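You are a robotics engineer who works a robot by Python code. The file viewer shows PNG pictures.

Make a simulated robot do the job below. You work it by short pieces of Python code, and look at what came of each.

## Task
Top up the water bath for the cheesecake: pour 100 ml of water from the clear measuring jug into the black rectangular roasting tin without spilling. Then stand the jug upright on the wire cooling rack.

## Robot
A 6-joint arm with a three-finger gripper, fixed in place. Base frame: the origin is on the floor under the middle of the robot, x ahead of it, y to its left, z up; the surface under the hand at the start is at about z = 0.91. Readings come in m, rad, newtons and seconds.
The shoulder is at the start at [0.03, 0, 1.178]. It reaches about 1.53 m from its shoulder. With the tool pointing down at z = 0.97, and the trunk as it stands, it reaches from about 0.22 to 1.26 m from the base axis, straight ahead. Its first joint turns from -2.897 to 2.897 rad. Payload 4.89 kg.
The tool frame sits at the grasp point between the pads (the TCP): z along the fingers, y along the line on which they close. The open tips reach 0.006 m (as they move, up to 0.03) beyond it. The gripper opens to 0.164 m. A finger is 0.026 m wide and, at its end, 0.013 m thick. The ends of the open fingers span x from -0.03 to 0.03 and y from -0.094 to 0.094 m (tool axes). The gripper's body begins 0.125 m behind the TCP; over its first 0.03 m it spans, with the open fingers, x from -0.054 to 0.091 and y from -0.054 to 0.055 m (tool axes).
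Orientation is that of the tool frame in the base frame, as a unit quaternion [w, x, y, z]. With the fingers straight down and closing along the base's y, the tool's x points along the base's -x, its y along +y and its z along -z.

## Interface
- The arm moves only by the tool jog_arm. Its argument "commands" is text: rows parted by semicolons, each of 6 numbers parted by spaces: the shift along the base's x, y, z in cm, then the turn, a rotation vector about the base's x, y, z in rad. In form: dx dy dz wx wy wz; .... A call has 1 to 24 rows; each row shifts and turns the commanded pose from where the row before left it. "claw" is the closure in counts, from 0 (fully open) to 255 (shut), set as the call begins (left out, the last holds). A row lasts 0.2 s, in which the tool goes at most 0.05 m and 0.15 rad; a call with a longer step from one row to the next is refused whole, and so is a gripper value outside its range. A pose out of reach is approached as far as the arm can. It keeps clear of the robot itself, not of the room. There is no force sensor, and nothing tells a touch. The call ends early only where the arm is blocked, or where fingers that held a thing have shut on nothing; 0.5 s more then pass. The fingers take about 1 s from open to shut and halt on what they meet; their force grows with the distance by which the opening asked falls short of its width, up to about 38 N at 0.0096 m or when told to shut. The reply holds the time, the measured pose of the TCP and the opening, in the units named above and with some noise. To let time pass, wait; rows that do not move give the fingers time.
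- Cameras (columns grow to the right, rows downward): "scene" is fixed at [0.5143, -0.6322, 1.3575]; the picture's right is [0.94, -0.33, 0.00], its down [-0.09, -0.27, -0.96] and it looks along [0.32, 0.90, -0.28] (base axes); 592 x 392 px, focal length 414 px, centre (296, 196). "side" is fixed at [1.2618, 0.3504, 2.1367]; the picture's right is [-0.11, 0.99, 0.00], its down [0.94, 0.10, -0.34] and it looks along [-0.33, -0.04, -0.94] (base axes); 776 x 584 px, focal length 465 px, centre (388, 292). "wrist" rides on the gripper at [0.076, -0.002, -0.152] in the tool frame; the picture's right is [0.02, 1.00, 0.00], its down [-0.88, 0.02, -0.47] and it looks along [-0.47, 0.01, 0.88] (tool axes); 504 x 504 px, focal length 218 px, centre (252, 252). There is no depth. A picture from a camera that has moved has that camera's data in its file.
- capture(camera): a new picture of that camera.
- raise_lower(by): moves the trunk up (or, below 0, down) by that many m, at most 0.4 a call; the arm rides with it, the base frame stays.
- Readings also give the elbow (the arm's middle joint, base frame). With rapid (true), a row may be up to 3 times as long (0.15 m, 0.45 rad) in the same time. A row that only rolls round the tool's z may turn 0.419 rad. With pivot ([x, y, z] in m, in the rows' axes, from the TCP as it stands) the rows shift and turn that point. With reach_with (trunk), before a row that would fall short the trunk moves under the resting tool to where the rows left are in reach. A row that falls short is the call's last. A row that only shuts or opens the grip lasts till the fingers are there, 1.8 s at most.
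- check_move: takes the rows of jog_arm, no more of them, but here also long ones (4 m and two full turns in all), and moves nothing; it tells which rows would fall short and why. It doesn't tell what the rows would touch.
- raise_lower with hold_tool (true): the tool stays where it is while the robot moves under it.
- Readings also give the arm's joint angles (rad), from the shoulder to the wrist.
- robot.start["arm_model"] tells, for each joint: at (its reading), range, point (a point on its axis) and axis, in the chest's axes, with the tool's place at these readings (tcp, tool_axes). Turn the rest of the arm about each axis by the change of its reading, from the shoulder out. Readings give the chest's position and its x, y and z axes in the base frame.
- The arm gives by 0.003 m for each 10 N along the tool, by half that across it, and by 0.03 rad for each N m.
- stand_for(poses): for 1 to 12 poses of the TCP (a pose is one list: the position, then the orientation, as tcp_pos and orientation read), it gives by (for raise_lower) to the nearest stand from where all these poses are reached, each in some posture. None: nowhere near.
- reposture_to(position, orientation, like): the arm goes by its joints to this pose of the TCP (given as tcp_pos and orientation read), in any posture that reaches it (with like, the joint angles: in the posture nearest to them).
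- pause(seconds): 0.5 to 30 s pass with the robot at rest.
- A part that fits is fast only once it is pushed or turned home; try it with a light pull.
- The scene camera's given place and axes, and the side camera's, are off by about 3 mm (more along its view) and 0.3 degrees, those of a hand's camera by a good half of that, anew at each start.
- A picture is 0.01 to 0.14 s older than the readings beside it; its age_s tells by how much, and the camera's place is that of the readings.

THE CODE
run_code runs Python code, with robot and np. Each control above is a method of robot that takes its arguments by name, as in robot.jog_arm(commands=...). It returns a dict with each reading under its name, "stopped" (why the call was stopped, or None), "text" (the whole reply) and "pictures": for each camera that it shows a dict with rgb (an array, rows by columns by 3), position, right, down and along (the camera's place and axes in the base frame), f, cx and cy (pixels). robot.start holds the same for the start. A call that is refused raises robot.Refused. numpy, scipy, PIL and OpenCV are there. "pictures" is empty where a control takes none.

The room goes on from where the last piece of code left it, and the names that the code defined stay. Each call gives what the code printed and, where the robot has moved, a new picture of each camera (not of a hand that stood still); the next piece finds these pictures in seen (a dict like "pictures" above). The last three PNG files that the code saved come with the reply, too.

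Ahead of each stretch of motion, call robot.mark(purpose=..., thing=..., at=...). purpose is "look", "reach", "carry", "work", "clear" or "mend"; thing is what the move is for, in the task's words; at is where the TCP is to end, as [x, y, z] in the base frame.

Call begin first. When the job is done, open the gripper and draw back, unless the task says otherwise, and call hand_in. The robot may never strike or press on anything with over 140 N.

Request:
begin()

```text
The code runs in /workdir/runs/start0.
t: 0.0
tcp_pos: [0.3324, 0.3859, 1.2563]
orientation: [-0.001, 0.0, 1.0, 0.0]
width: 0.1636
joint angles: [-0.906, -0.197, 0.0, 1.955, 0.0, 1.571, 0.906]
elbow: [-0.0406, -0.0919, 1.7586]
trunk travel left (down, up): [-0.225, 0.165]
chest position: [0.0005, 0.0005, 1.1783]
chest axes: [[1.0, 0.0004, 0.0], [-0.0004, 1.0, 0.0], [0.0, 0.0, 1.0]]
at 0 s; pictures: scene, wrist, side
```

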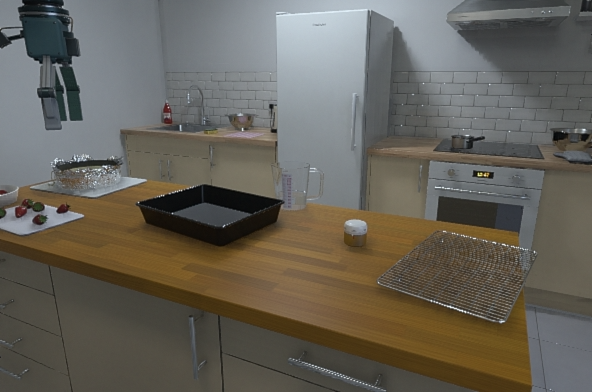

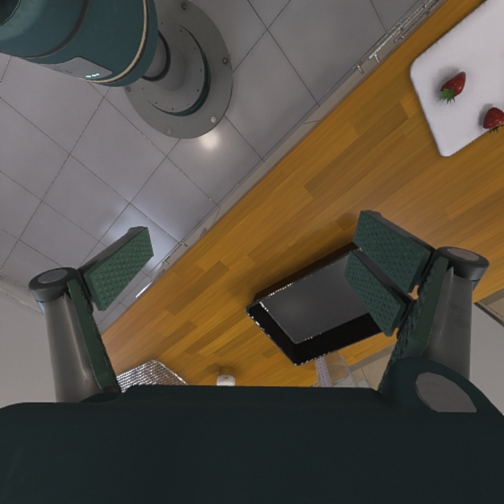

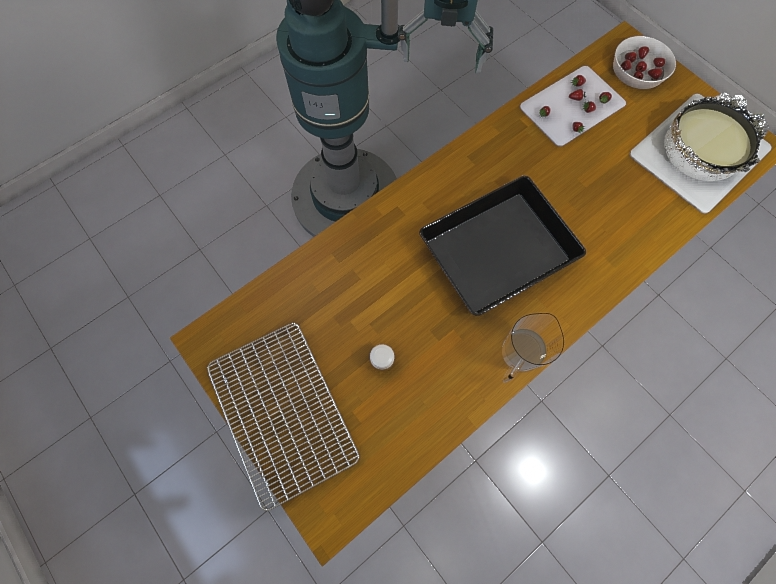

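```python
from PIL import Image
import cv2
print({k:v for k,v in robot.start.items() if k!='pictures'})
P=robot.start['pictures']
for k,p in P.items(): print(k,{a:b for a,b in p.items() if a!='rgb'})
def crop(p,box,s,name):
    im=Image.fromarray(np.clip(p['rgb'] if isinstance(p,dict) else p,0,255).astype(np.uint8)).crop(box)
    im.resize((im.width*s,im.height*s),Image.BICUBIC).save(name)
crop(P['scene'],(255,145,345,225),10,'a.png')
crop(P['side'],(485,295,585,395),9,'b.png')
crop(P['wrist'],(290,330,390,400),9,'c.png')
```

```text
{'stopped': None, 'text': 't: 0.0\ntcp_pos: [0.3324, 0.3859, 1.2563]\norientation: [-0.001, 0.0, 1.0, 0.0]\nwidth: 0.1636\njoint angles: [-0.906, -0.197, 0.0, 1.955, 0.0, 1.571, 0.906]\nelbow: [-0.0406, -0.0919, 1.7586]\ntrunk travel left (down, up): [-0.225, 0.165]\nchest position: [0.0005, 0.0005, 1.1783]\nchest axes: [[1.0, 0.0004, 0.0], [-0.0004, 1.0, 0.0], [0.0, 0.0, 1.0]]', 't': 0.0, 'tcp_pos': [0.3324, 0.3859, 1.2563], 'orientation': [-0.001, 0.0, 1.0, 0.0], 'width': 0.1636, 'joint angles': [-0.906, -0.197, 0.0, 1.955, 0.0, 1.571, 0.906], 'elbow': [-0.0406, -0.0919, 1.7586], 'trunk travel left (down, up)': [-0.225, 0.165], 'chest position': [0.0005, 0.0005, 1.1783], 'chest axes': [[1.0, 0.0004, 0.0], [-0.0004, 1.0, 0.0], [0.0, 0.0, 1.0]], 'arm_model': {'at': [-0.90635, -0.19705, 0.0, 1.95494, 0.0, 1.5708, 0.90583], 'range': [[-2.86234, 2.86234], [-0.90757, 1.46608], [0.0, 0.0], [0.48869, 2.9147], [-2.86234, 2.86234], [-2.00713, 2.00713], [-3.00197, 3.00197]], 'point': [[0.03, 0.0, -0.178], [0.03, 0.0, 0.0], [0.0085, -0.0274, 0.1744], [-0.0416, -0.0914, 0.5813], [0.2713, 0.308, 0.3763], [0.333, 0.3868, 0.3763], [0.333, 0.3868, 0.3113]], 'axis': [[0.0, 0.0, -1.0], [0.0, 0.0, 0.0], [0.0, 0.0, 0.0], [0.0, 0.0, 0.0], [0.6167, 0.7872, 0.0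], [-0.7872, 0.6166, 0.0], [0.0, 0.0, -1.0]], 'slides': [False, False, False, False, False, False, False], 'tcp': [0.333, 0.3867, 0.0793], 'tool_axes': [[-1.0, -0.0004, 0.0], [-0.0004, 1.0, 0.0], [0.0, 0.0, -1.0]]}}
scene {'position': array([ 0.5143, -0.6322,  1.3575]), 'right': array([ 0.9431, -0.3325,  0.    ]), 'down': array([-0.094 , -0.2665, -0.9592]), 'along': array([ 0.3189,  0.9047, -0.2826]), 'f': 413.6, 'cx': 296.0, 'cy': 196.0, 'age_s': 0.021}
wrist {'position': array([0.2556, 0.386 , 1.4091]), 'right': array([-0.0223,  0.9998,  0.0013]), 'down': array([0.8811, 0.0191, 0.4726]), 'along': array([ 0.4725,  0.0117, -0.8813]), 'f': 218.5, 'cx': 252.0, 'cy': 252.0, 'age_s': 0.014}
side {'position': array([1.2618, 0.3504, 2.1367]), 'right': array([-0.1057,  0.9944,  0.    ]), 'down': array([ 0.9367,  0.0995, -0.3357]), 'along': array([-0.3338, -0.0355, -0.942 ]), 'f': 464.8, 'cx': 388.0, 'cy': 292.0, 'age_s': 0.045}
at 0 s; pictures: a.png, b.png, c.png
```

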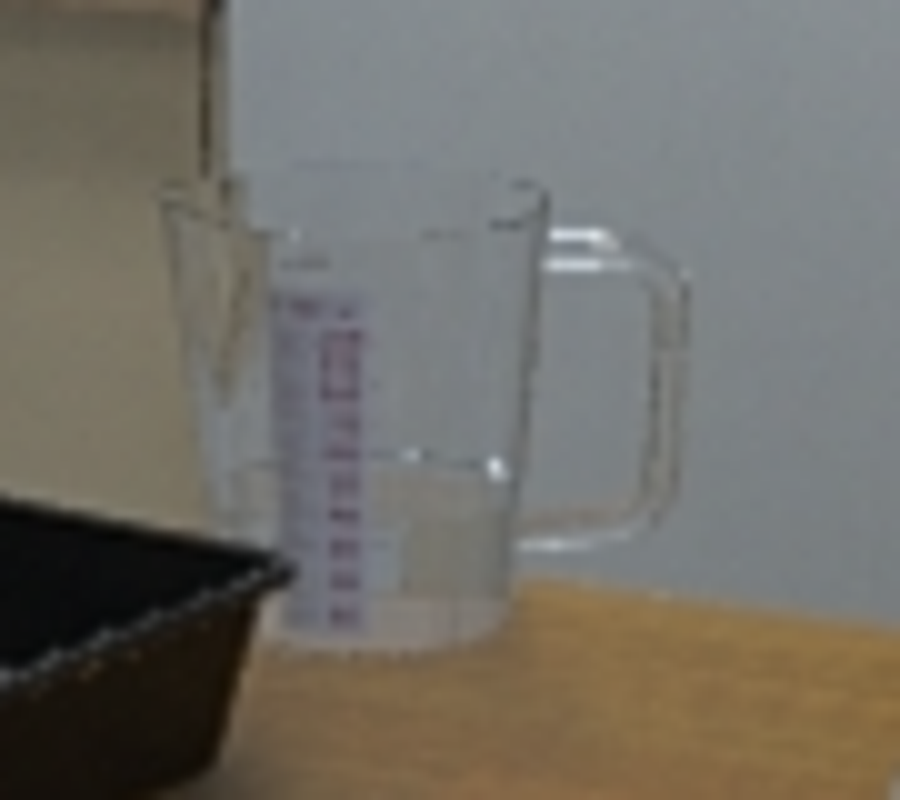

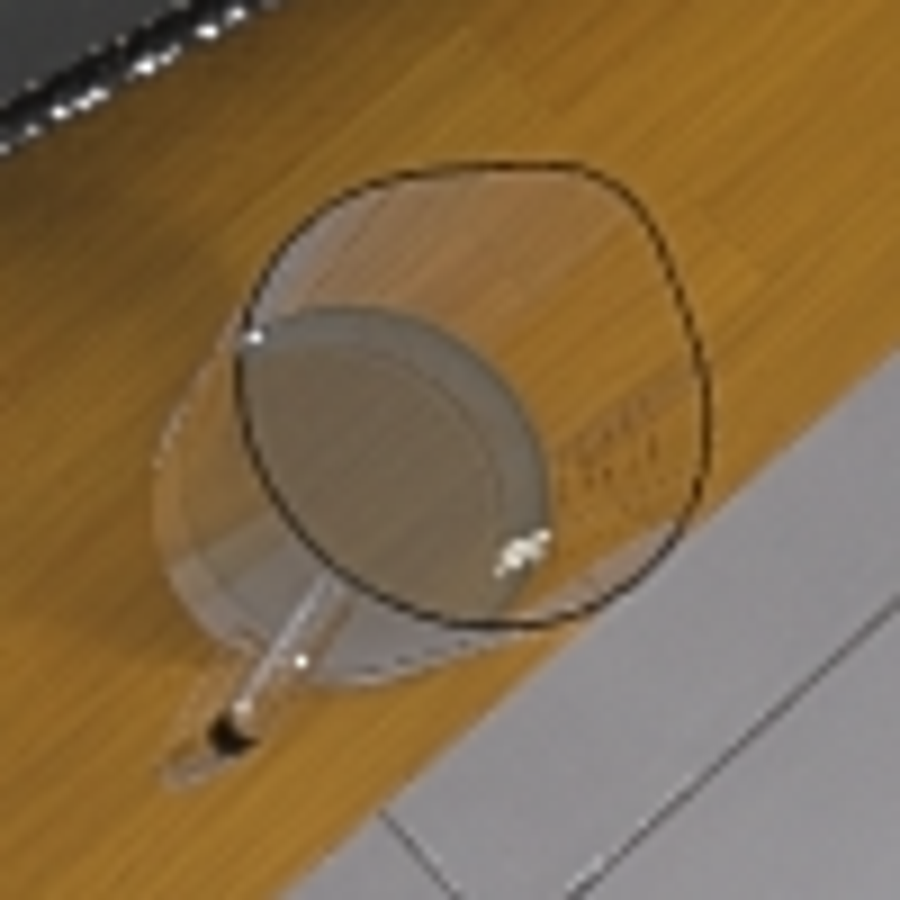

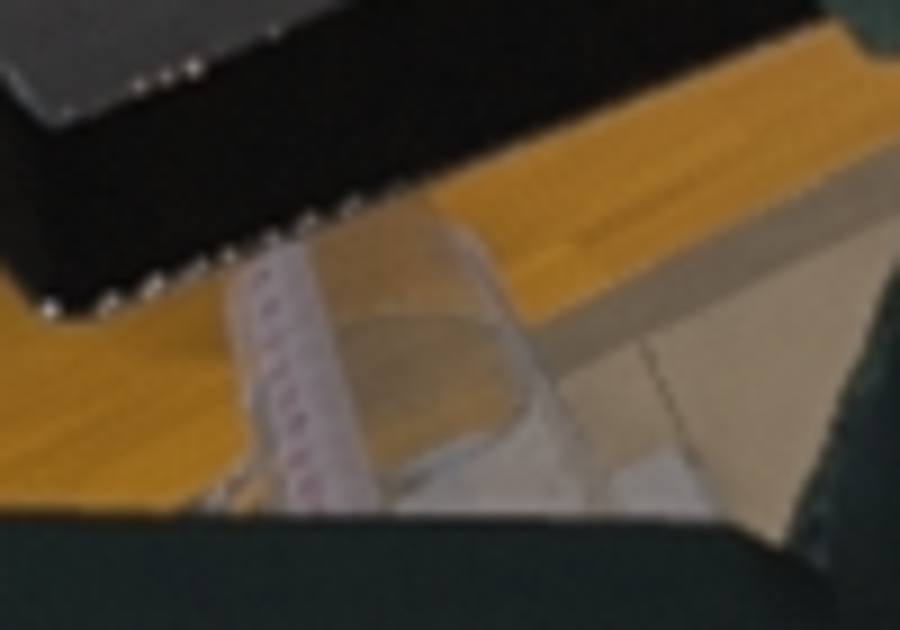

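```python
def avg(cam,n=16):
    L=[]
    for i in range(n):
        r=robot.capture(camera=cam); p=r['pictures'][cam]; L.append(p['rgb'].astype(float))
    q=dict(p); q['rgb']=np.mean(L,0); q['t']=r.get('t'); q['sd']=np.std(L,0).mean()
    return q
A0={c:avg(c,24) for c in ['scene','side','wrist']}
print([(A0[c]['t'],A0[c]['sd']) for c in A0])
def crop(p,box,s,name,lo=None,hi=None,ret=False):
    a=(p['rgb'] if isinstance(p,dict) else p).astype(np.float32)[box[1]:box[3],box[0]:box[2]]
    a=cv2.resize(a,None,fx=s,fy=s,interpolation=cv2.INTER_CUBIC)
    if lo is not None: a=(a-lo)/(hi-lo)*255
    a=np.clip(a,0,255).astype(np.uint8)
    if name: Image.fromarray(a).save(name)
    if ret: return a
crop(A0['scene'],(260,150,335,220),14,'a.png',60,180)
crop(A0['side'],(490,305,575,390),12,'b.png',30,190)
crop(A0['scene'],(0,0,592,392),2,'c.png')
```

```text
[(None, np.float64(0.7411089712321443)), (None, np.float64(0.7461950049873621)), (None, np.float64(3.3703790266134726))]
at 0 s; pictures: a.png, b.png, c.png
```

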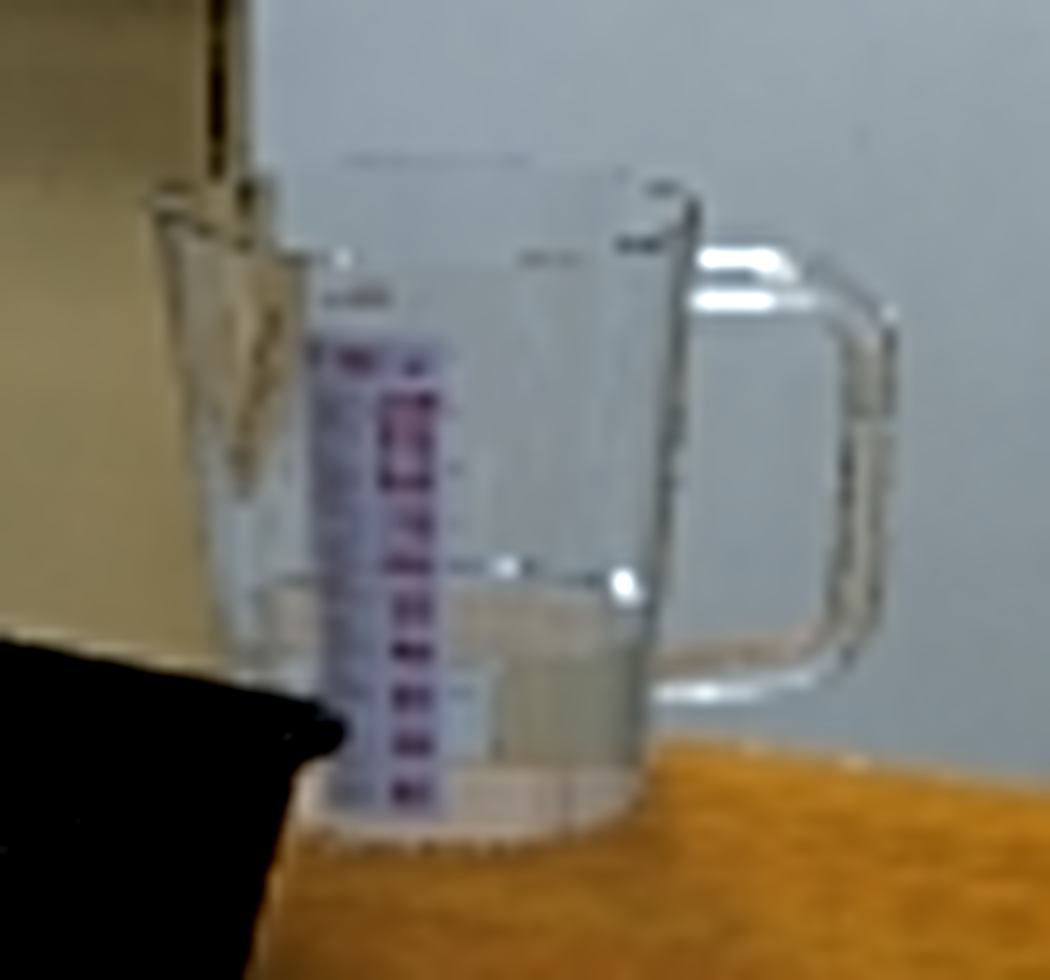

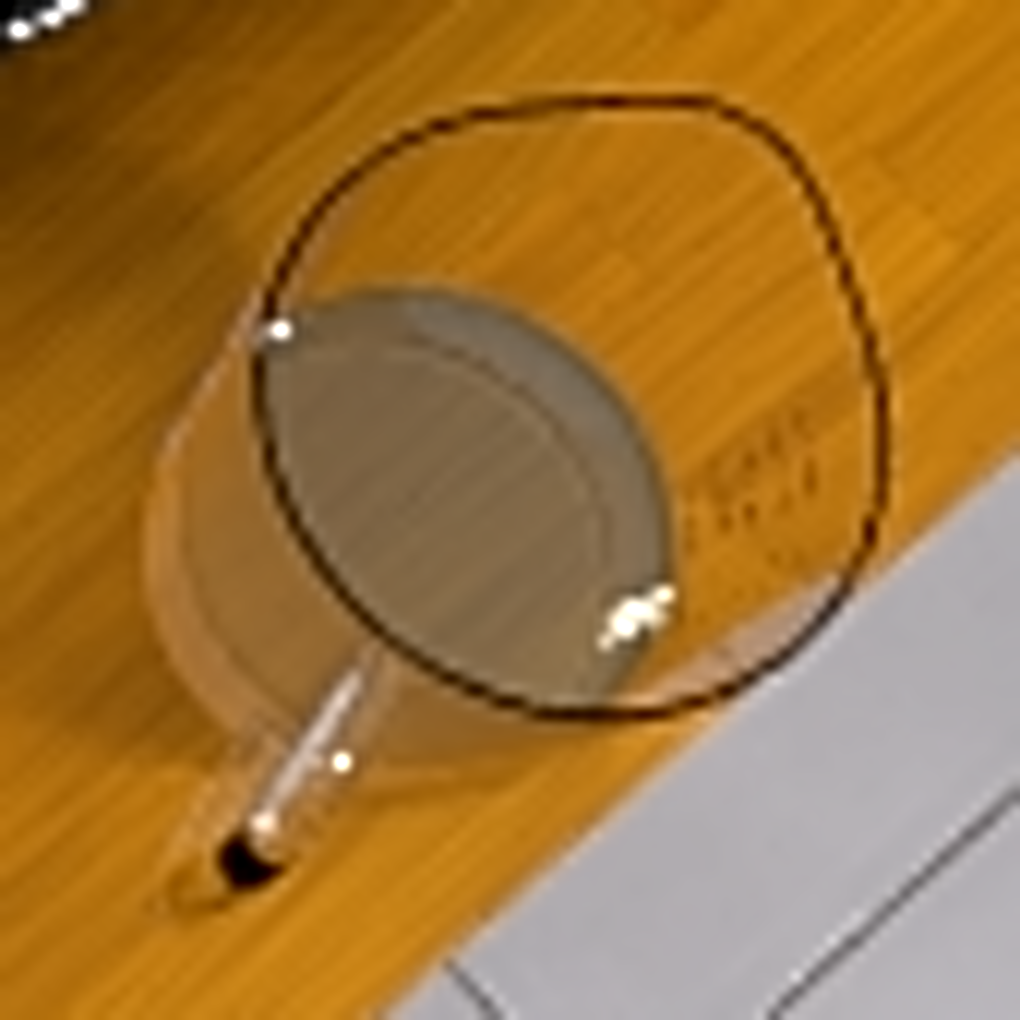

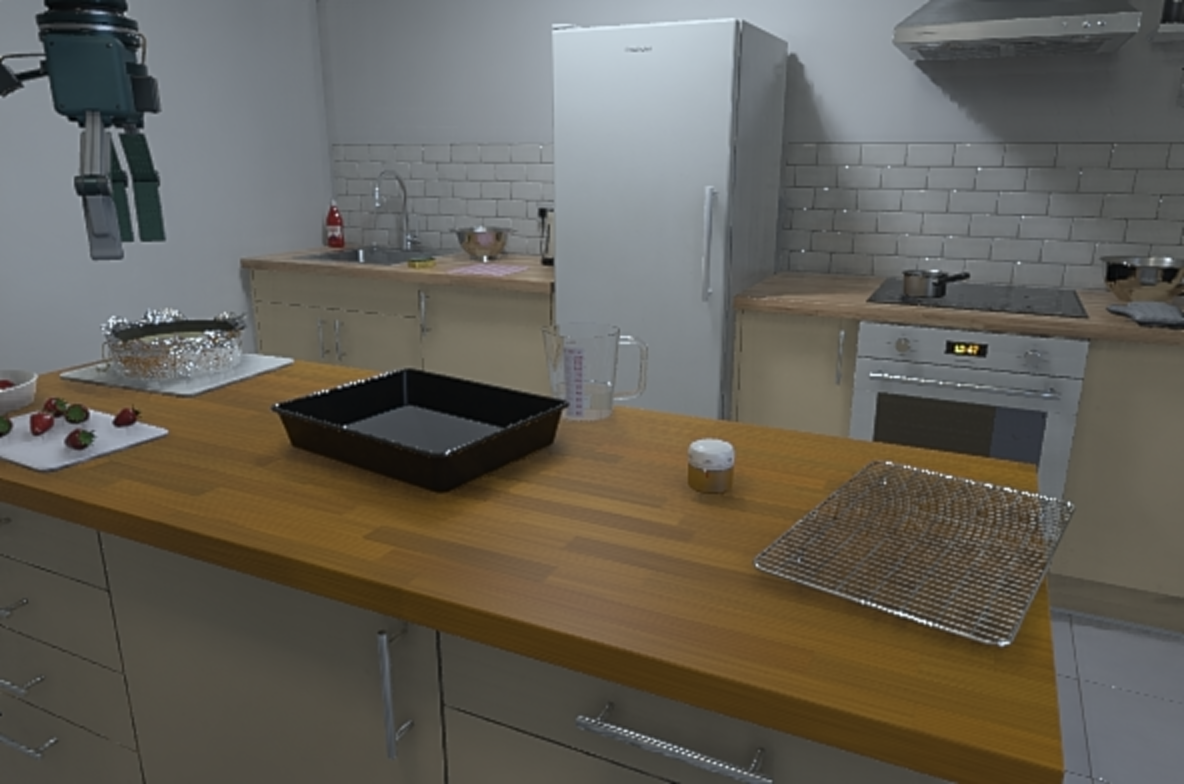

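```python
np.set_printoptions(precision=4,suppress=True,linewidth=150)
def ray(p,u,v):
    d=p['along']+p['right']*(u-p['cx'])/p['f']+p['down']*(v-p['cy'])/p['f']; return d/np.linalg.norm(d)
def onz(p,u,v,z):
    d=ray(p,u,v); return p['position']+d*(z-p['position'][2])/d[2]
def proj(p,X):
    D=np.asarray(X)-p['position']; z=D@p['along']
    return np.stack([p['cx']+p['f']*(D@p['right'])/z,p['cy']+p['f']*(D@p['down'])/z],-1)
def tri(obs):
    M=np.zeros((3,3));b=np.zeros(3)
    for p,u,v in obs:
        d=ray(p,u,v);Q=np.eye(3)-np.outer(d,d);M+=Q;b+=Q@p['position']
    X=np.linalg.solve(M,b); return X,[proj(p,X)-[u,v] for p,u,v in obs]
S,T,W=A0['scene'],A0['side'],A0['wrist']
print('spout',tri([(S,260+152/14,150+203/14),(T,490+760/12,305+122/12)]))
print('handle corner',tri([(S,260+865/14,150+310/14),(T,490+250/12,305+855/12)]))
crop(T,(405,165,600,325),6,'a.png',0,150)
crop(S,(125,175,295,255),7,'b.png',0,130)
crop(T,(160,310,410,575),4,'c.png')
```

```text
spout (array([0.8969, 0.7136, 1.0592]), [array([-0.0311, -0.0031]), array([-0.0232,  0.0138])])
handle corner (array([1.0499, 0.6197, 1.0403]), [array([0.6047, 0.1899]), array([ 0.468 , -0.8038])])
at 0 s; pictures: a.png, b.png, c.png
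```

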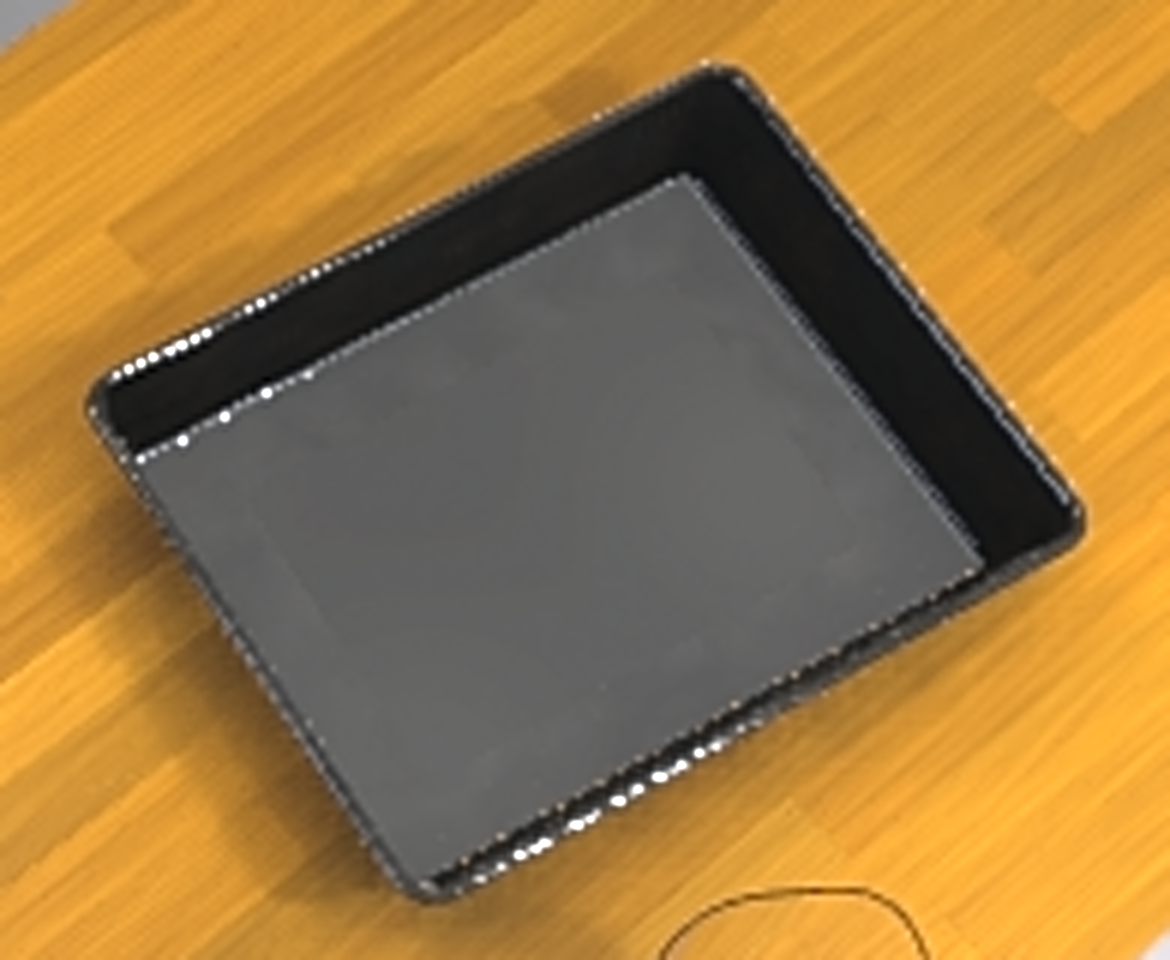

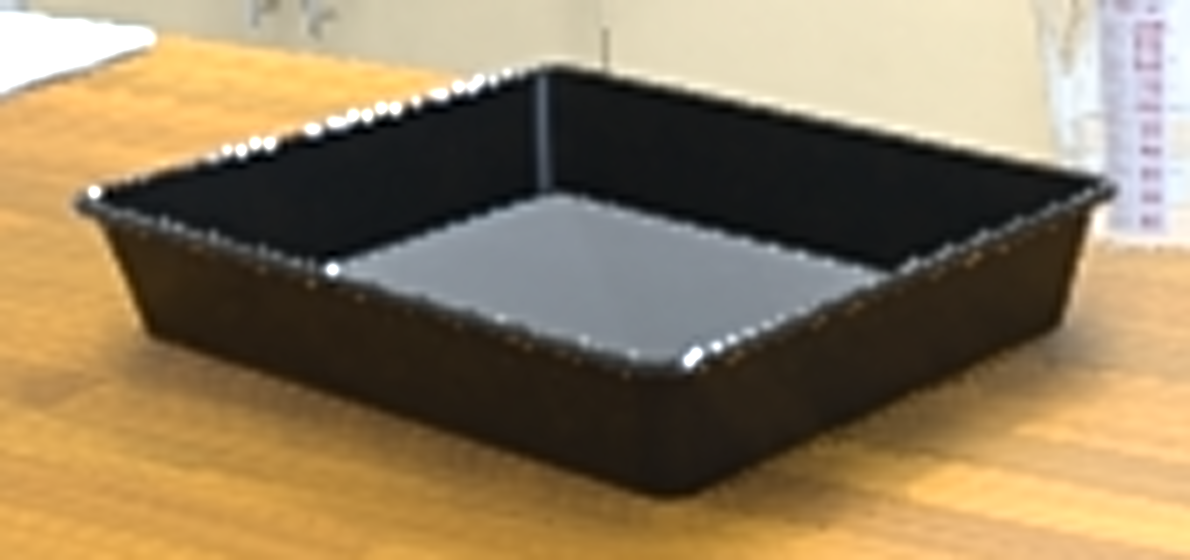

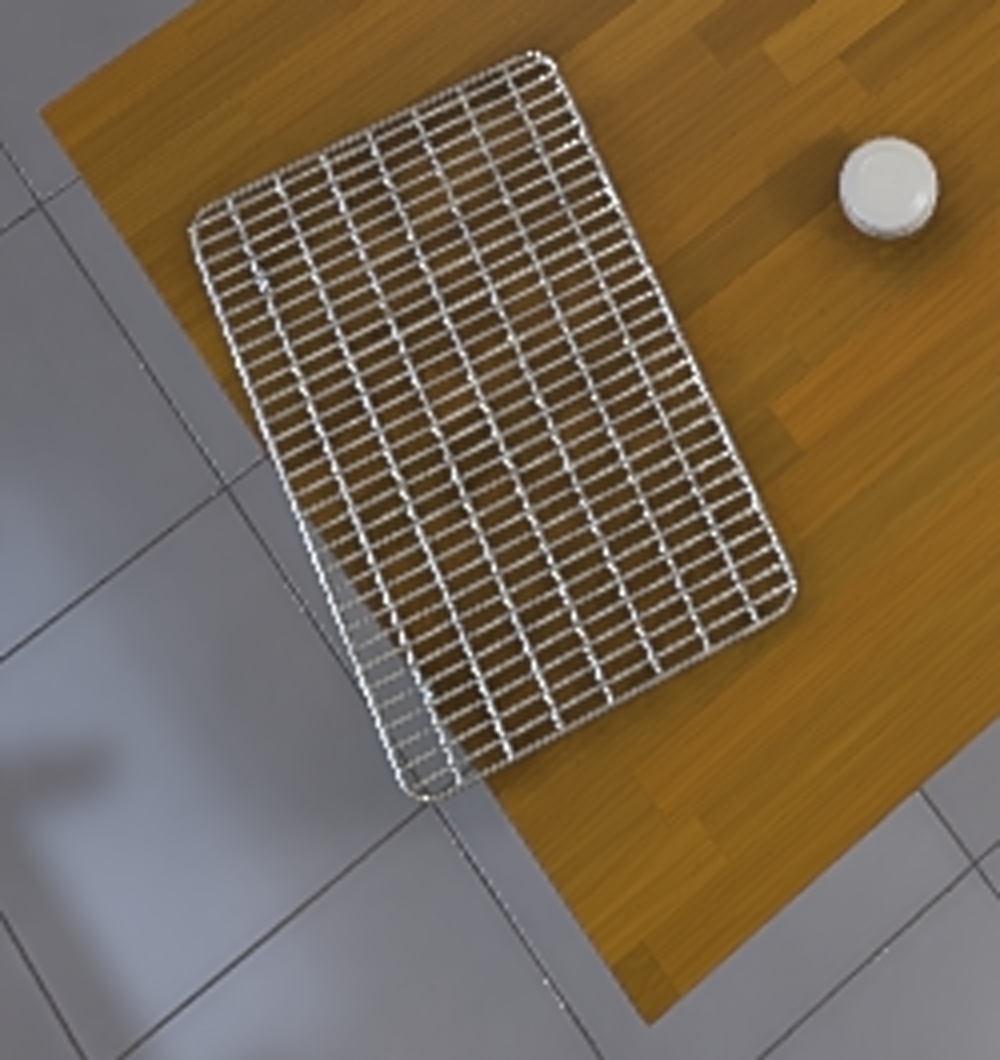

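```python
crop(S,(335,210,550,335),5,'a.png')
crop(W,(0,0,504,504),2,'b.png',0,200)
crop(S,(0,0,110,140),7,'c.png',0,160)
```

```text
at 0 s; pictures: a.png, b.png, c.png
```

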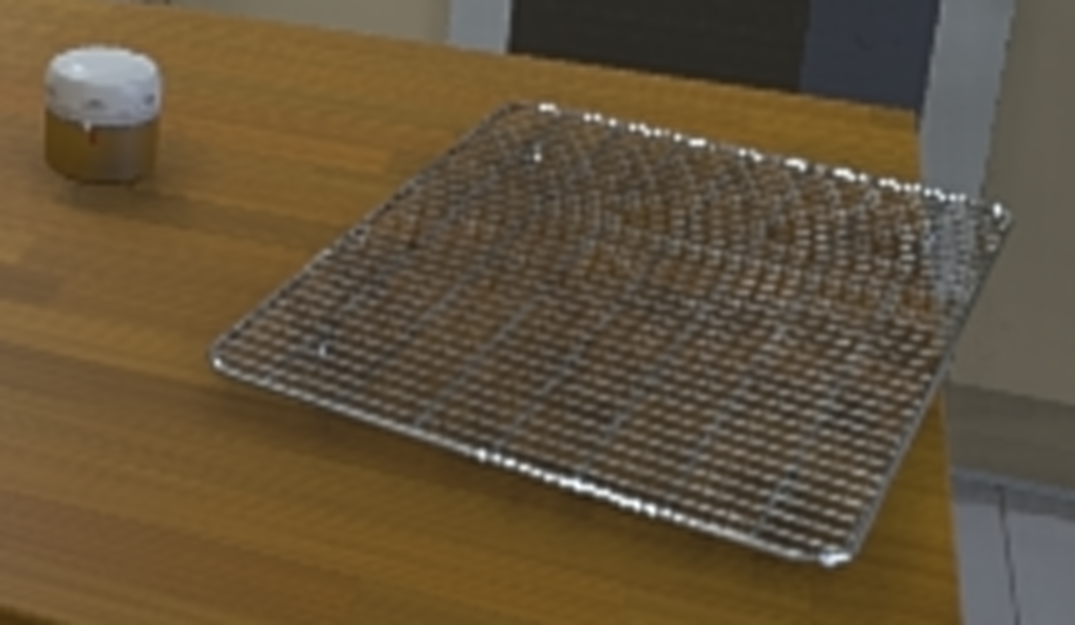

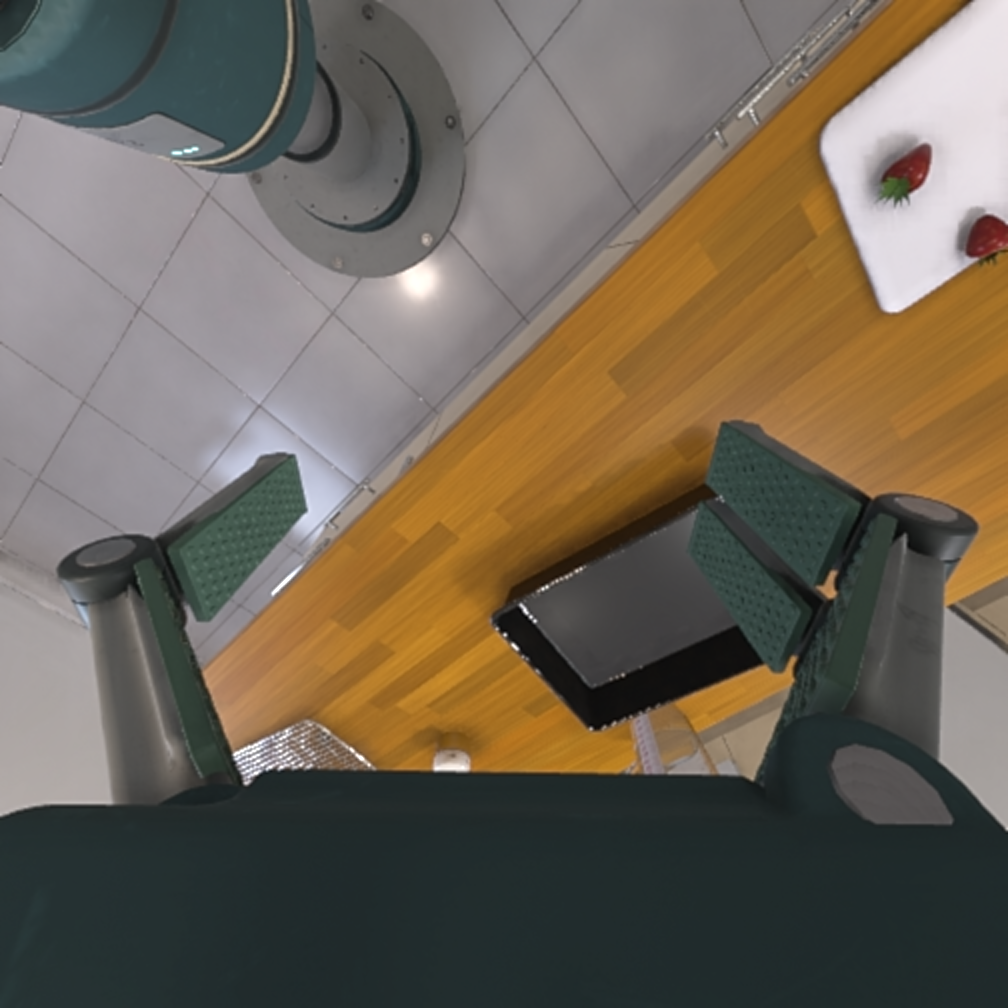

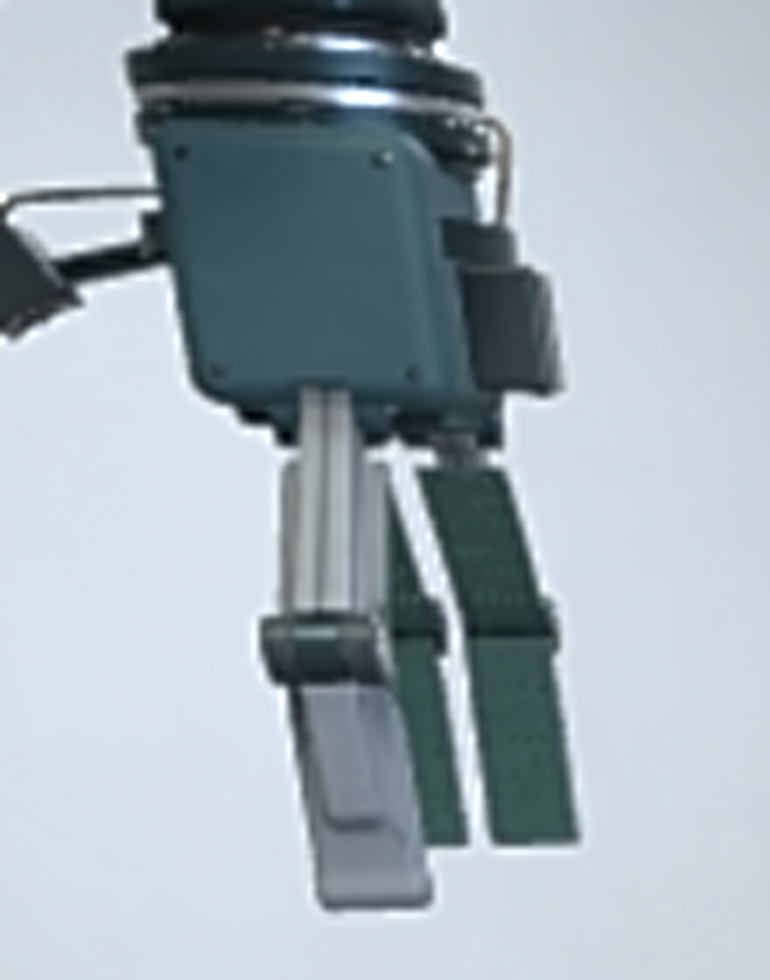

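```python
t=lambda x,y:(T,405+x/6,165+y/6); s=lambda x,y:(S,125+x/7,175+y/7); w=lambda x,y:(W,x/2,y/2)
tin=[tri([t(95,398),s(665,372),w(496,618)]),tri([t(722,68),s(82,203)]),tri([t(1080,525),s(550,68)]),tri([t(430,895),s(1108,190),w(593,727)])]
for x in tin: print('tin',x)
tinc=np.array([x[0] for x in tin]); print(tinc.mean(0),[np.linalg.norm(tinc[i]-tinc[i-1]) for i in range(4)])
print('water corner',tri([t(982,565),s(550,193)]))
t=lambda x,y:(T,160+x/4,310+y/4); s=lambda x,y:(S,335+x/5,210+y/5)
rk=[tri([t(545,55),s(213,358)]),tri([t(195,222),s(842,560)]),tri([t(412,797),s(1008,210)]),tri([t(793,598),s(515,105)])]
for x in rk: print('rack',x)
rkc=np.array([x[0] for x in rk]); print(rkc.mean(0),[np.linalg.norm(rkc[i]-rkc[i-1]) for i in range(4)])
print('table corner',tri([t(650,1025),s(915,110)]))
print('timer top',tri([t(888,183),s(103,62)]))
print('table corners',[onz(T,*uv,0.91) for uv in [(170,337),(322.5,566),(625,22)]])
# rim
g=T['rgb'].mean(2).astype(np.float32)
from scipy.ndimage import map_coordinates
c=np.array([490+570/12,305+410/12]); pts=[]
for a in np.radians(np.arange(0,360,5)):
    rr=np.arange(22,32,0.05); uv=c+rr[:,None]*[np.cos(a),np.sin(a)]
    v=map_coordinates(g,[uv[:,1]-.5,uv[:,0]-.5],order=3); pts.append(uv[np.argmin(v)])
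rimpx=np.array(pts)
rim=np.array([onz(T,*uv,1.059) for uv in rimpx])
from scipy.optimize import least_squares
f=least_squares(lambda x:np.hypot(*(rim[:,:2]-x[:2]).T)-x[2],[.95,.68,.06],loss='cauchy',f_scale=.0003).x
print(f)
d=rim[:,:2]-f[:2]
print(np.c_[np.degrees(np.arctan2(d[:,1],d[:,0])),np.hypot(*d.T)*1000].round(1).tolist())
```

```text
tin (array([0.6615, 0.3819, 0.9733]), [array([1.1818, 0.1796]), array([-0.445 ,  0.4129]), array([-1.199 ,  0.5305])])
tin (array([0.4554, 0.6654, 0.9778]), [array([-0.098 ,  0.3091]), array([-0.2736, -0.1484])])
tin (array([0.6791, 0.8301, 0.9769]), [array([ 0.1068, -0.2797]), array([0.1866, 0.1093])])
tin (array([0.8857, 0.5421, 0.9726]), [array([-0.5472, -0.1668]), array([-0.1884,  0.6871]), array([0.6794, 0.8685])])
[0.6704 0.6049 0.9751] [np.float64(0.2754842304768304), np.float64(0.3505965008970053), np.float64(0.27781288472529125), np.float64(0.3543943003894474)]
water corner (array([0.6736, 0.8084, 0.9162]), [array([ 0.2574, -0.6252]), array([0.4683, 0.2423])])
rack (array([0.9492, 0.0687, 0.9271]), [array([ 0.1602, -0.1683]), array([0.2775, 0.0438])])
rack (array([ 1.0858, -0.1401,  0.9269]), [array([-0.0899,  0.0781]), array([-0.1877, -0.0345])])
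rack (array([1.4061, 0.0699, 0.9283]), [array([ 0.6989, -0.5412]), array([ 0.8458, -0.0522])])
rack (array([1.2717, 0.2799, 0.9248]), [array([ 0.7774, -0.8284]), array([0.9659, 0.0602])])
[1.1782 0.0696 0.9267] [np.float64(0.3855482270254336), np.float64(0.24950257966146286), np.float64(0.38298334466136247), np.float64(0.2494173051073502)]
table corner (array([1.5124, 0.2254, 0.9108]), [array([ 0.3478, -0.3387]), array([ 0.3728, -0.0315])])
timer top (array([1.0198, 0.3103, 0.971 ]), [array([ 0.3657, -0.4972]), array([0.553 , 0.1185])])
table corners [array([ 1.0182, -0.2693,  0.91  ]), array([1.5128, 0.2245, 0.91  ]), array([-0.2684,  1.0298,  0.91  ])]
[0.9602 0.6758 0.0614]
[[95.7, 61.5], [90.5, 61.2], [85.2, 61.1], [79.8, 61.6], [74.3, 60.9], [68.8, 61.8], [63.3, 61.0], [57.7, 61.4], [52.1, 61.4], [46.5, 61.3], [41.0, 61.4], [35.5, 61.2], [30.1, 61.4], [24.8, 61.6], [19.6, 61.4], [14.4, 61.7], [9.4, 61.4], [4.5, 61.2], [-0.3, 61.5], [-5.1, 62.2], [-9.7, 61.1], [-14.3, 61.8], [-18.9, 61.6], [-23.4, 61.7], [-27.8, 61.5], [-32.3, 61.6], [-36.7, 61.5], [-41.1, 61.4], [-45.6, 61.4], [-50.1, 61.3], [-54.6, 61.0], [-59.2, 61.2], [-63.9, 61.0], [-68.7, 61.0], [-73.5, 61.6], [-78.5, 60.7], [-83.5, 61.7], [-88.7, 61.7], [-93.9, 61.5], [-99.3, 69.1], [-104.7, 61.6], [-110.2, 61.2], [-115.7, 61.1], [-121.3, 61.4], [-126.9, 61.4], [-132.5, 61.3], [-138.0, 61.4], [-143.6, 61.4], [-149.0, 61.3], [-154.4, 61.6], [-159.7, 61.4], [-164.9, 61.5], [-169.9, 61.2], [-175.0, 62.2], [-179.9, 63.4], [175.3, 64.3], [170.6, 65.6], [165.9, 67.3], [161.3, 69.7], [156.7, 72.2], [152.2, 72.5], [147.7, 72.8], [143.2, 72.1], [138.7, 70.4], [134.1, 68.9], [129.6, 66.9], [124.9, 64.7], [120.2, 63.3], [115.5, 62.9], [110.7, 62.5], [105.8, 61.3], [100.8, 62.1]]
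at 0 s; pictures: none, as the robot has not moved
```

```python
from scipy.spatial.transform import Rotation as Rot, Slerp
JC=np.array([0.9602,0.6758,0.91]); AZ=np.radians(148)
sv=np.array([np.cos(AZ),np.sin(AZ),0]); av=np.array([np.sin(AZ),-np.cos(AZ),0]); uz=np.array([0,0,1.])
def onplane(p,u,v,P0,n):
    d=ray(p,u,v); return p['position']+d*((P0-p['position'])@n)/(d@n)
for nm,(x,y) in dict(top_up=(740,245),top_lo=(740,310),bot_up=(720,650),bot_lo=(720,702),inner=(843,480),outer=(890,480),wall_t=(697,215),wall_m=(672,480),wall_b=(645,780)).items():
    X=onplane(S,260+x/14,150+y/14,JC,av)-JC; print(nm,round(-X@sv,4),round(X[2],4))
def overlay(p,box,s,name,curves,lo=None,hi=None,dots=True):
    a=crop(p,box,s,None,lo,hi,True).copy()
    cols=[(255,0,0),(0,255,0),(0,128,255),(255,255,0),(255,0,255),(0,255,255)]
    for i,C in enumerate(curves):
        uv=(proj(p,C)-box[:2])*s-.5
        for q in uv:
            if abs(q).max()<5000: cv2.circle(a,(int(round(q[0])),int(round(q[1]))),1,cols[i%6],-1)
    Image.fromarray(a).save(name)
def circ(r,h,n=90,C=None):
    a=np.linspace(0,2*np.pi,n,endpoint=False); return (JC if C is None else C)+np.c_[r*np.cos(a),r*np.sin(a),np.full(n,h)]
cs=[circ(.0614,.149),circ(.050,0),circ(.0515,.047)]
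overlay(S,(260,150,335,220),14,'a.png',cs,60,180)
overlay(T,(490,305,575,390),12,'b.png',cs,30,190)
overlay(W,(295,335,375,395),12,'c.png',cs,30,160)
```

```text
top_up 0.0729 0.1453
top_lo 0.0731 0.1293
bot_up 0.0691 0.0433
bot_lo 0.0693 0.0299
inner 0.099 0.0883
outer 0.1105 0.0889
wall_t 0.0623 0.1522
wall_m 0.0567 0.0858
wall_b 0.0506 0.0084
at 0 s; pictures: a.png, b.png, c.png
```

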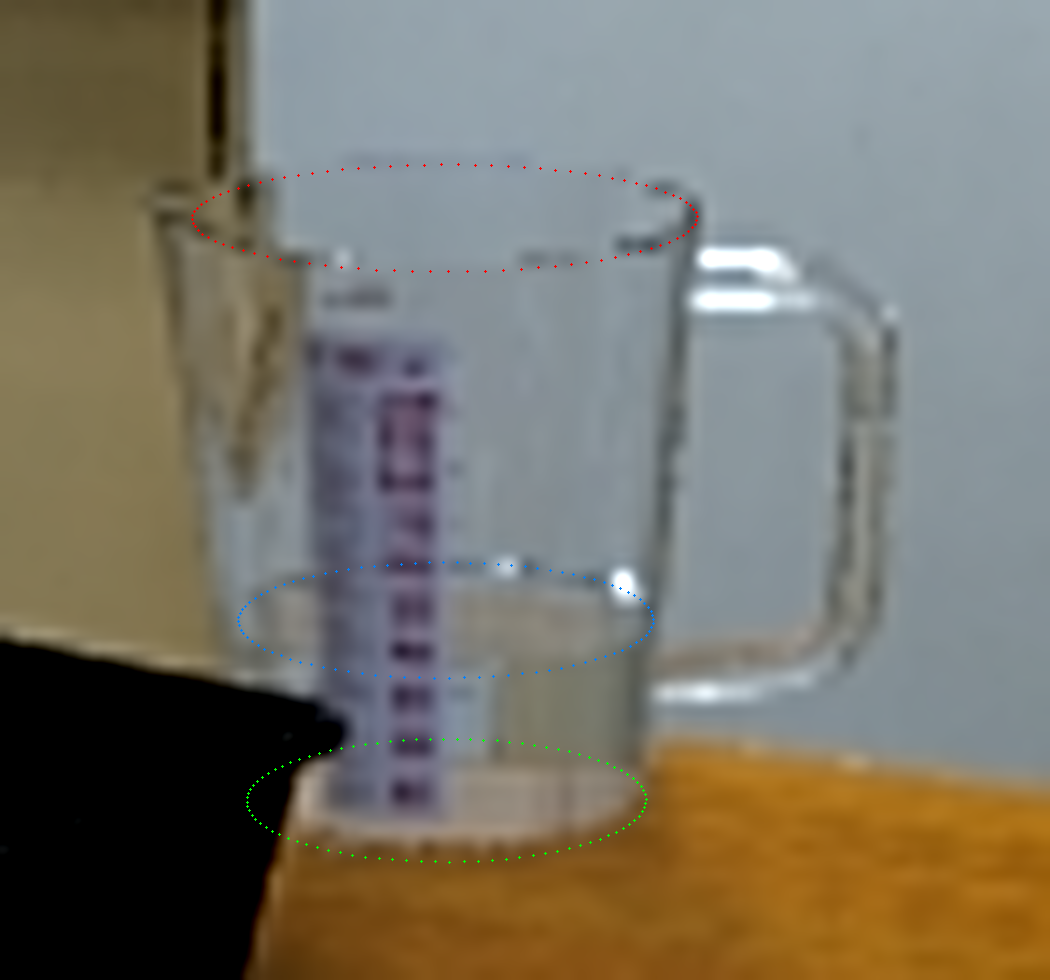

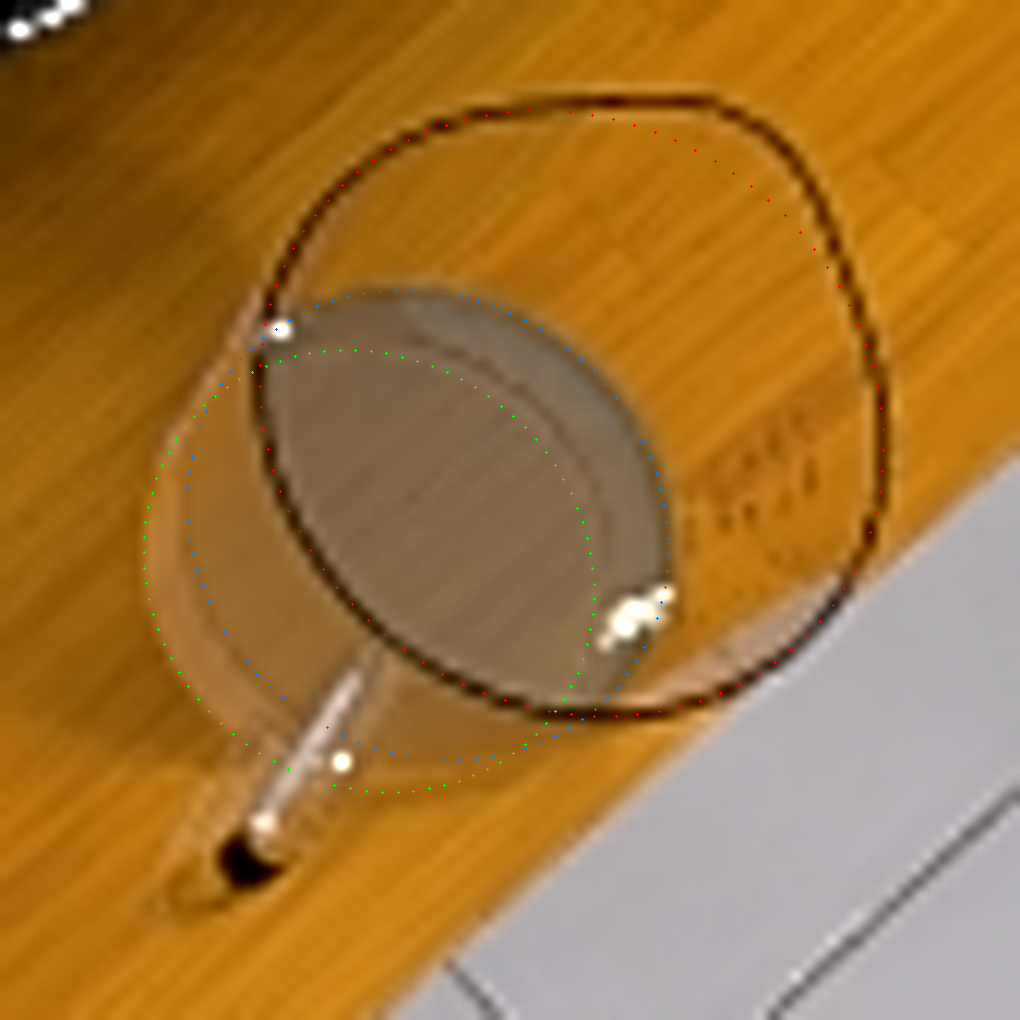

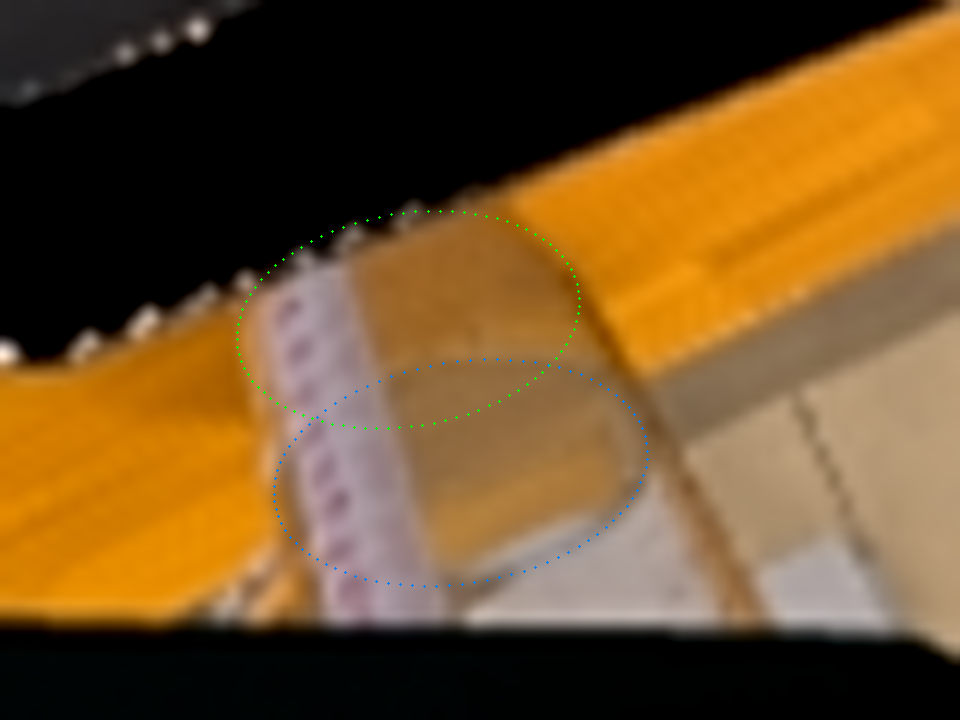

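```python
def q2R(q): return Rot.from_quat([q[1],q[2],q[3],q[0]])
def R2q(R): q=R.as_quat(); return [q[3],q[0],q[1],q[2]]
def pose(r): return np.array(r['tcp_pos']),q2R(r['orientation'])
def toolR(az,pitch,roll=0):
    az,p=np.radians([az,pitch]); f=np.array([np.cos(az),np.sin(az),0])
    z=np.cos(p)*f-np.sin(p)*uz; x=np.sin(p)*f+np.cos(p)*uz
    return Rot.from_rotvec(f*np.radians(roll))*Rot.from_matrix(np.c_[x,np.cross(z,x),z])
def rows(poses):
    out=[]
    for (p0,R0),(p1,R1) in zip(poses[:-1],poses[1:]):
        out.append(' '.join('%.4f'%v for v in (p1-p0)*100)+' '+' '.join('%.5f'%v for v in (R1*R0.inv()).as_rotvec()))
    return '; '.join(out)
def steps(poses): return max(np.linalg.norm(b[0]-a[0]) for a,b in zip(poses[:-1],poses[1:])),max((b[1]*a[1].inv()).magnitude() for a,b in zip(poses[:-1],poses[1:]))
def prof(n,ramp=None):
    ramp=ramp or n/2
    i=np.arange(n)+.5; v=np.sin(np.pi/2*np.minimum(1,np.minimum(i,n-i)/ramp))**2
    return np.r_[0,np.cumsum(v)/v.sum()]
def wristj(p,R):
    M=R.as_matrix(); wc=p-0.297*M[:,2]; az=np.arctan2(wc[1],wc[0]-.03)
    B=Rot.from_euler('z',-az).as_matrix()@M@np.linalg.inv(np.array([[0,0,1],[0,1,0],[-1,0,0.]]))
    e=Rot.from_matrix(B).as_euler('XYX'); return np.r_[-az,e,wc]
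def bez(P,s):
    P=[np.array(x,float) for x in P]
    while len(P)>1: P=[a*(1-s)+b*s for a,b in zip(P[:-1],P[1:])]
    return P[0]
def sl(R0,R1,s): return Rot.from_rotvec((R1*R0.inv()).as_rotvec()*s)*R0
last=robot.start
p0,R0=pose(last)
Rg=toolR(57,25,4.6); pg=np.array([0.9602,0.6758,0.994])
print(Rg.as_matrix())
ppre=pg-0.11*Rg.as_matrix()[:,2]
ss=prof(24,6); sr=np.r_[prof(22,5),1,1]
path=[(bez([p0,p0+[.25,.03,0],ppre-0.12*Rg.as_matrix()[:,2]+[0,0,.02],ppre],s),sl(R0,Rg,r)) for s,r in zip(ss,sr)]
print(steps(path))
for q in path[::2]: print(q[0],wristj(*q))
print(robot.check_move(commands=rows(path))['text'])
# later poses
def tiltpose(lip,th,yaw=0):
    Rj=Rot.from_euler('z',yaw,degrees=True)*Rot.from_rotvec(-av*np.radians(th)); lip0=JC+sv*.073+uz*.149
    return np.array(lip)+Rj.apply(pg-lip0),Rj*Rg
later=[(pg,Rg),(pg+[0,0,.1],Rg),tiltpose([.67,.6,1.16],0),tiltpose([.67,.6,1.11],30),tiltpose([.66,.6,1.05],55),tiltpose([.66,.6,1.02],72),tiltpose([.67,.6,1.16],0),(np.array([1.17,.075,1.013]),Rot.from_euler('z',-25,degrees=True)*Rg)]
for q in later: print(q[0],wristj(*q))
print(robot.check_move(commands=rows(path[::4]+later))['text'])
```

```text
[[ 0.2911  0.836   0.4652]
 [ 0.3149 -0.5429  0.7786]
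 [ 0.9034 -0.0802 -0.4213]]
(np.float64(0.04304800990217563), 0.1385028867684498)
[0.3324 0.3859 1.2563] [-0.9052  0.0016  1.572   0.9052  0.333   0.3859  1.5533]
[0.3392 0.3867 1.2563] [-0.8849  0.0191  1.5659  0.9108  0.3427  0.382   1.5532]
[0.3811 0.3923 1.2545] [-0.774   0.1189  1.5359  0.9438  0.3983  0.3599  1.5493]
[0.458  0.405  1.2452] [-0.6218  0.2728  1.5008  1.0089  0.4877  0.328   1.5305]
[0.5405 0.4218 1.2274] [-0.5059  0.4246  1.4628  1.1121  0.5714  0.2999  1.4964]
[0.6196 0.4417 1.2033] [-0.4279  0.5663  1.4059  1.2502  0.6405  0.2785  1.4505]
[0.6935 0.4642 1.1748] [-0.3818  0.6921  1.3204  1.4132  0.6937  0.2664  1.3963]
[0.7602 0.4891 1.1437] [-0.3631  0.7956  1.2024  1.594   0.7305  0.2661  1.3376]
[0.8178 0.516  1.1117] [-0.3692  0.869   1.0518  1.7917  0.7515  0.2792  1.2782]
[0.8643 0.5447 1.0808] [-0.3983  0.9     0.8743  2.0119  0.7579  0.3063  1.2224]
[0.8956 0.5722 1.0549] [-0.4341  0.883   0.7421  2.1857  0.7622  0.3394  1.1823]
[0.9075 0.5876 1.0423] [-0.4492  0.87    0.7119  2.2278  0.7693  0.3564  1.1674]
[0.909  0.5902 1.0403] [-0.4511  0.8685  0.7104  2.2297  0.7709  0.3589  1.1655]
every row is in reach
[0.9602 0.6758 0.994 ] [-0.5115  0.8197  0.6653  2.2928  0.822   0.4446  1.1191]
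[0.9602 0.6758 1.094 ] [-0.5115  0.8197  0.6653  2.2928  0.822   0.4446  1.2191]
[0.7319 0.5613 1.095 ] [-0.5297  0.8035  0.6521  2.3133  0.5937  0.3301  1.2201]
[0.7512 0.5493 1.0902] [-0.5863  0.4853  0.4364  2.1339  0.5594  0.3516  1.2012]
[0.7407 0.5496 1.0725] [-0.6581  0.0022  0.2593  2.2169  0.5136  0.3739  1.1487]
[0.7316 0.5553 1.0693] [-0.7028 -0.5966  0.1791  2.5423  0.4893  0.3891  1.1131]
[0.7319 0.5613 1.095 ] [-0.5297  0.8035  0.6521  2.3133  0.5937  0.3301  1.2201]
[1.17  0.075 1.013] [ 0.0829  0.9338  0.7871  2.1406  0.9471 -0.0762  1.1381]
every row is in reach
at 0 s; pictures: scene, wrist, side
```

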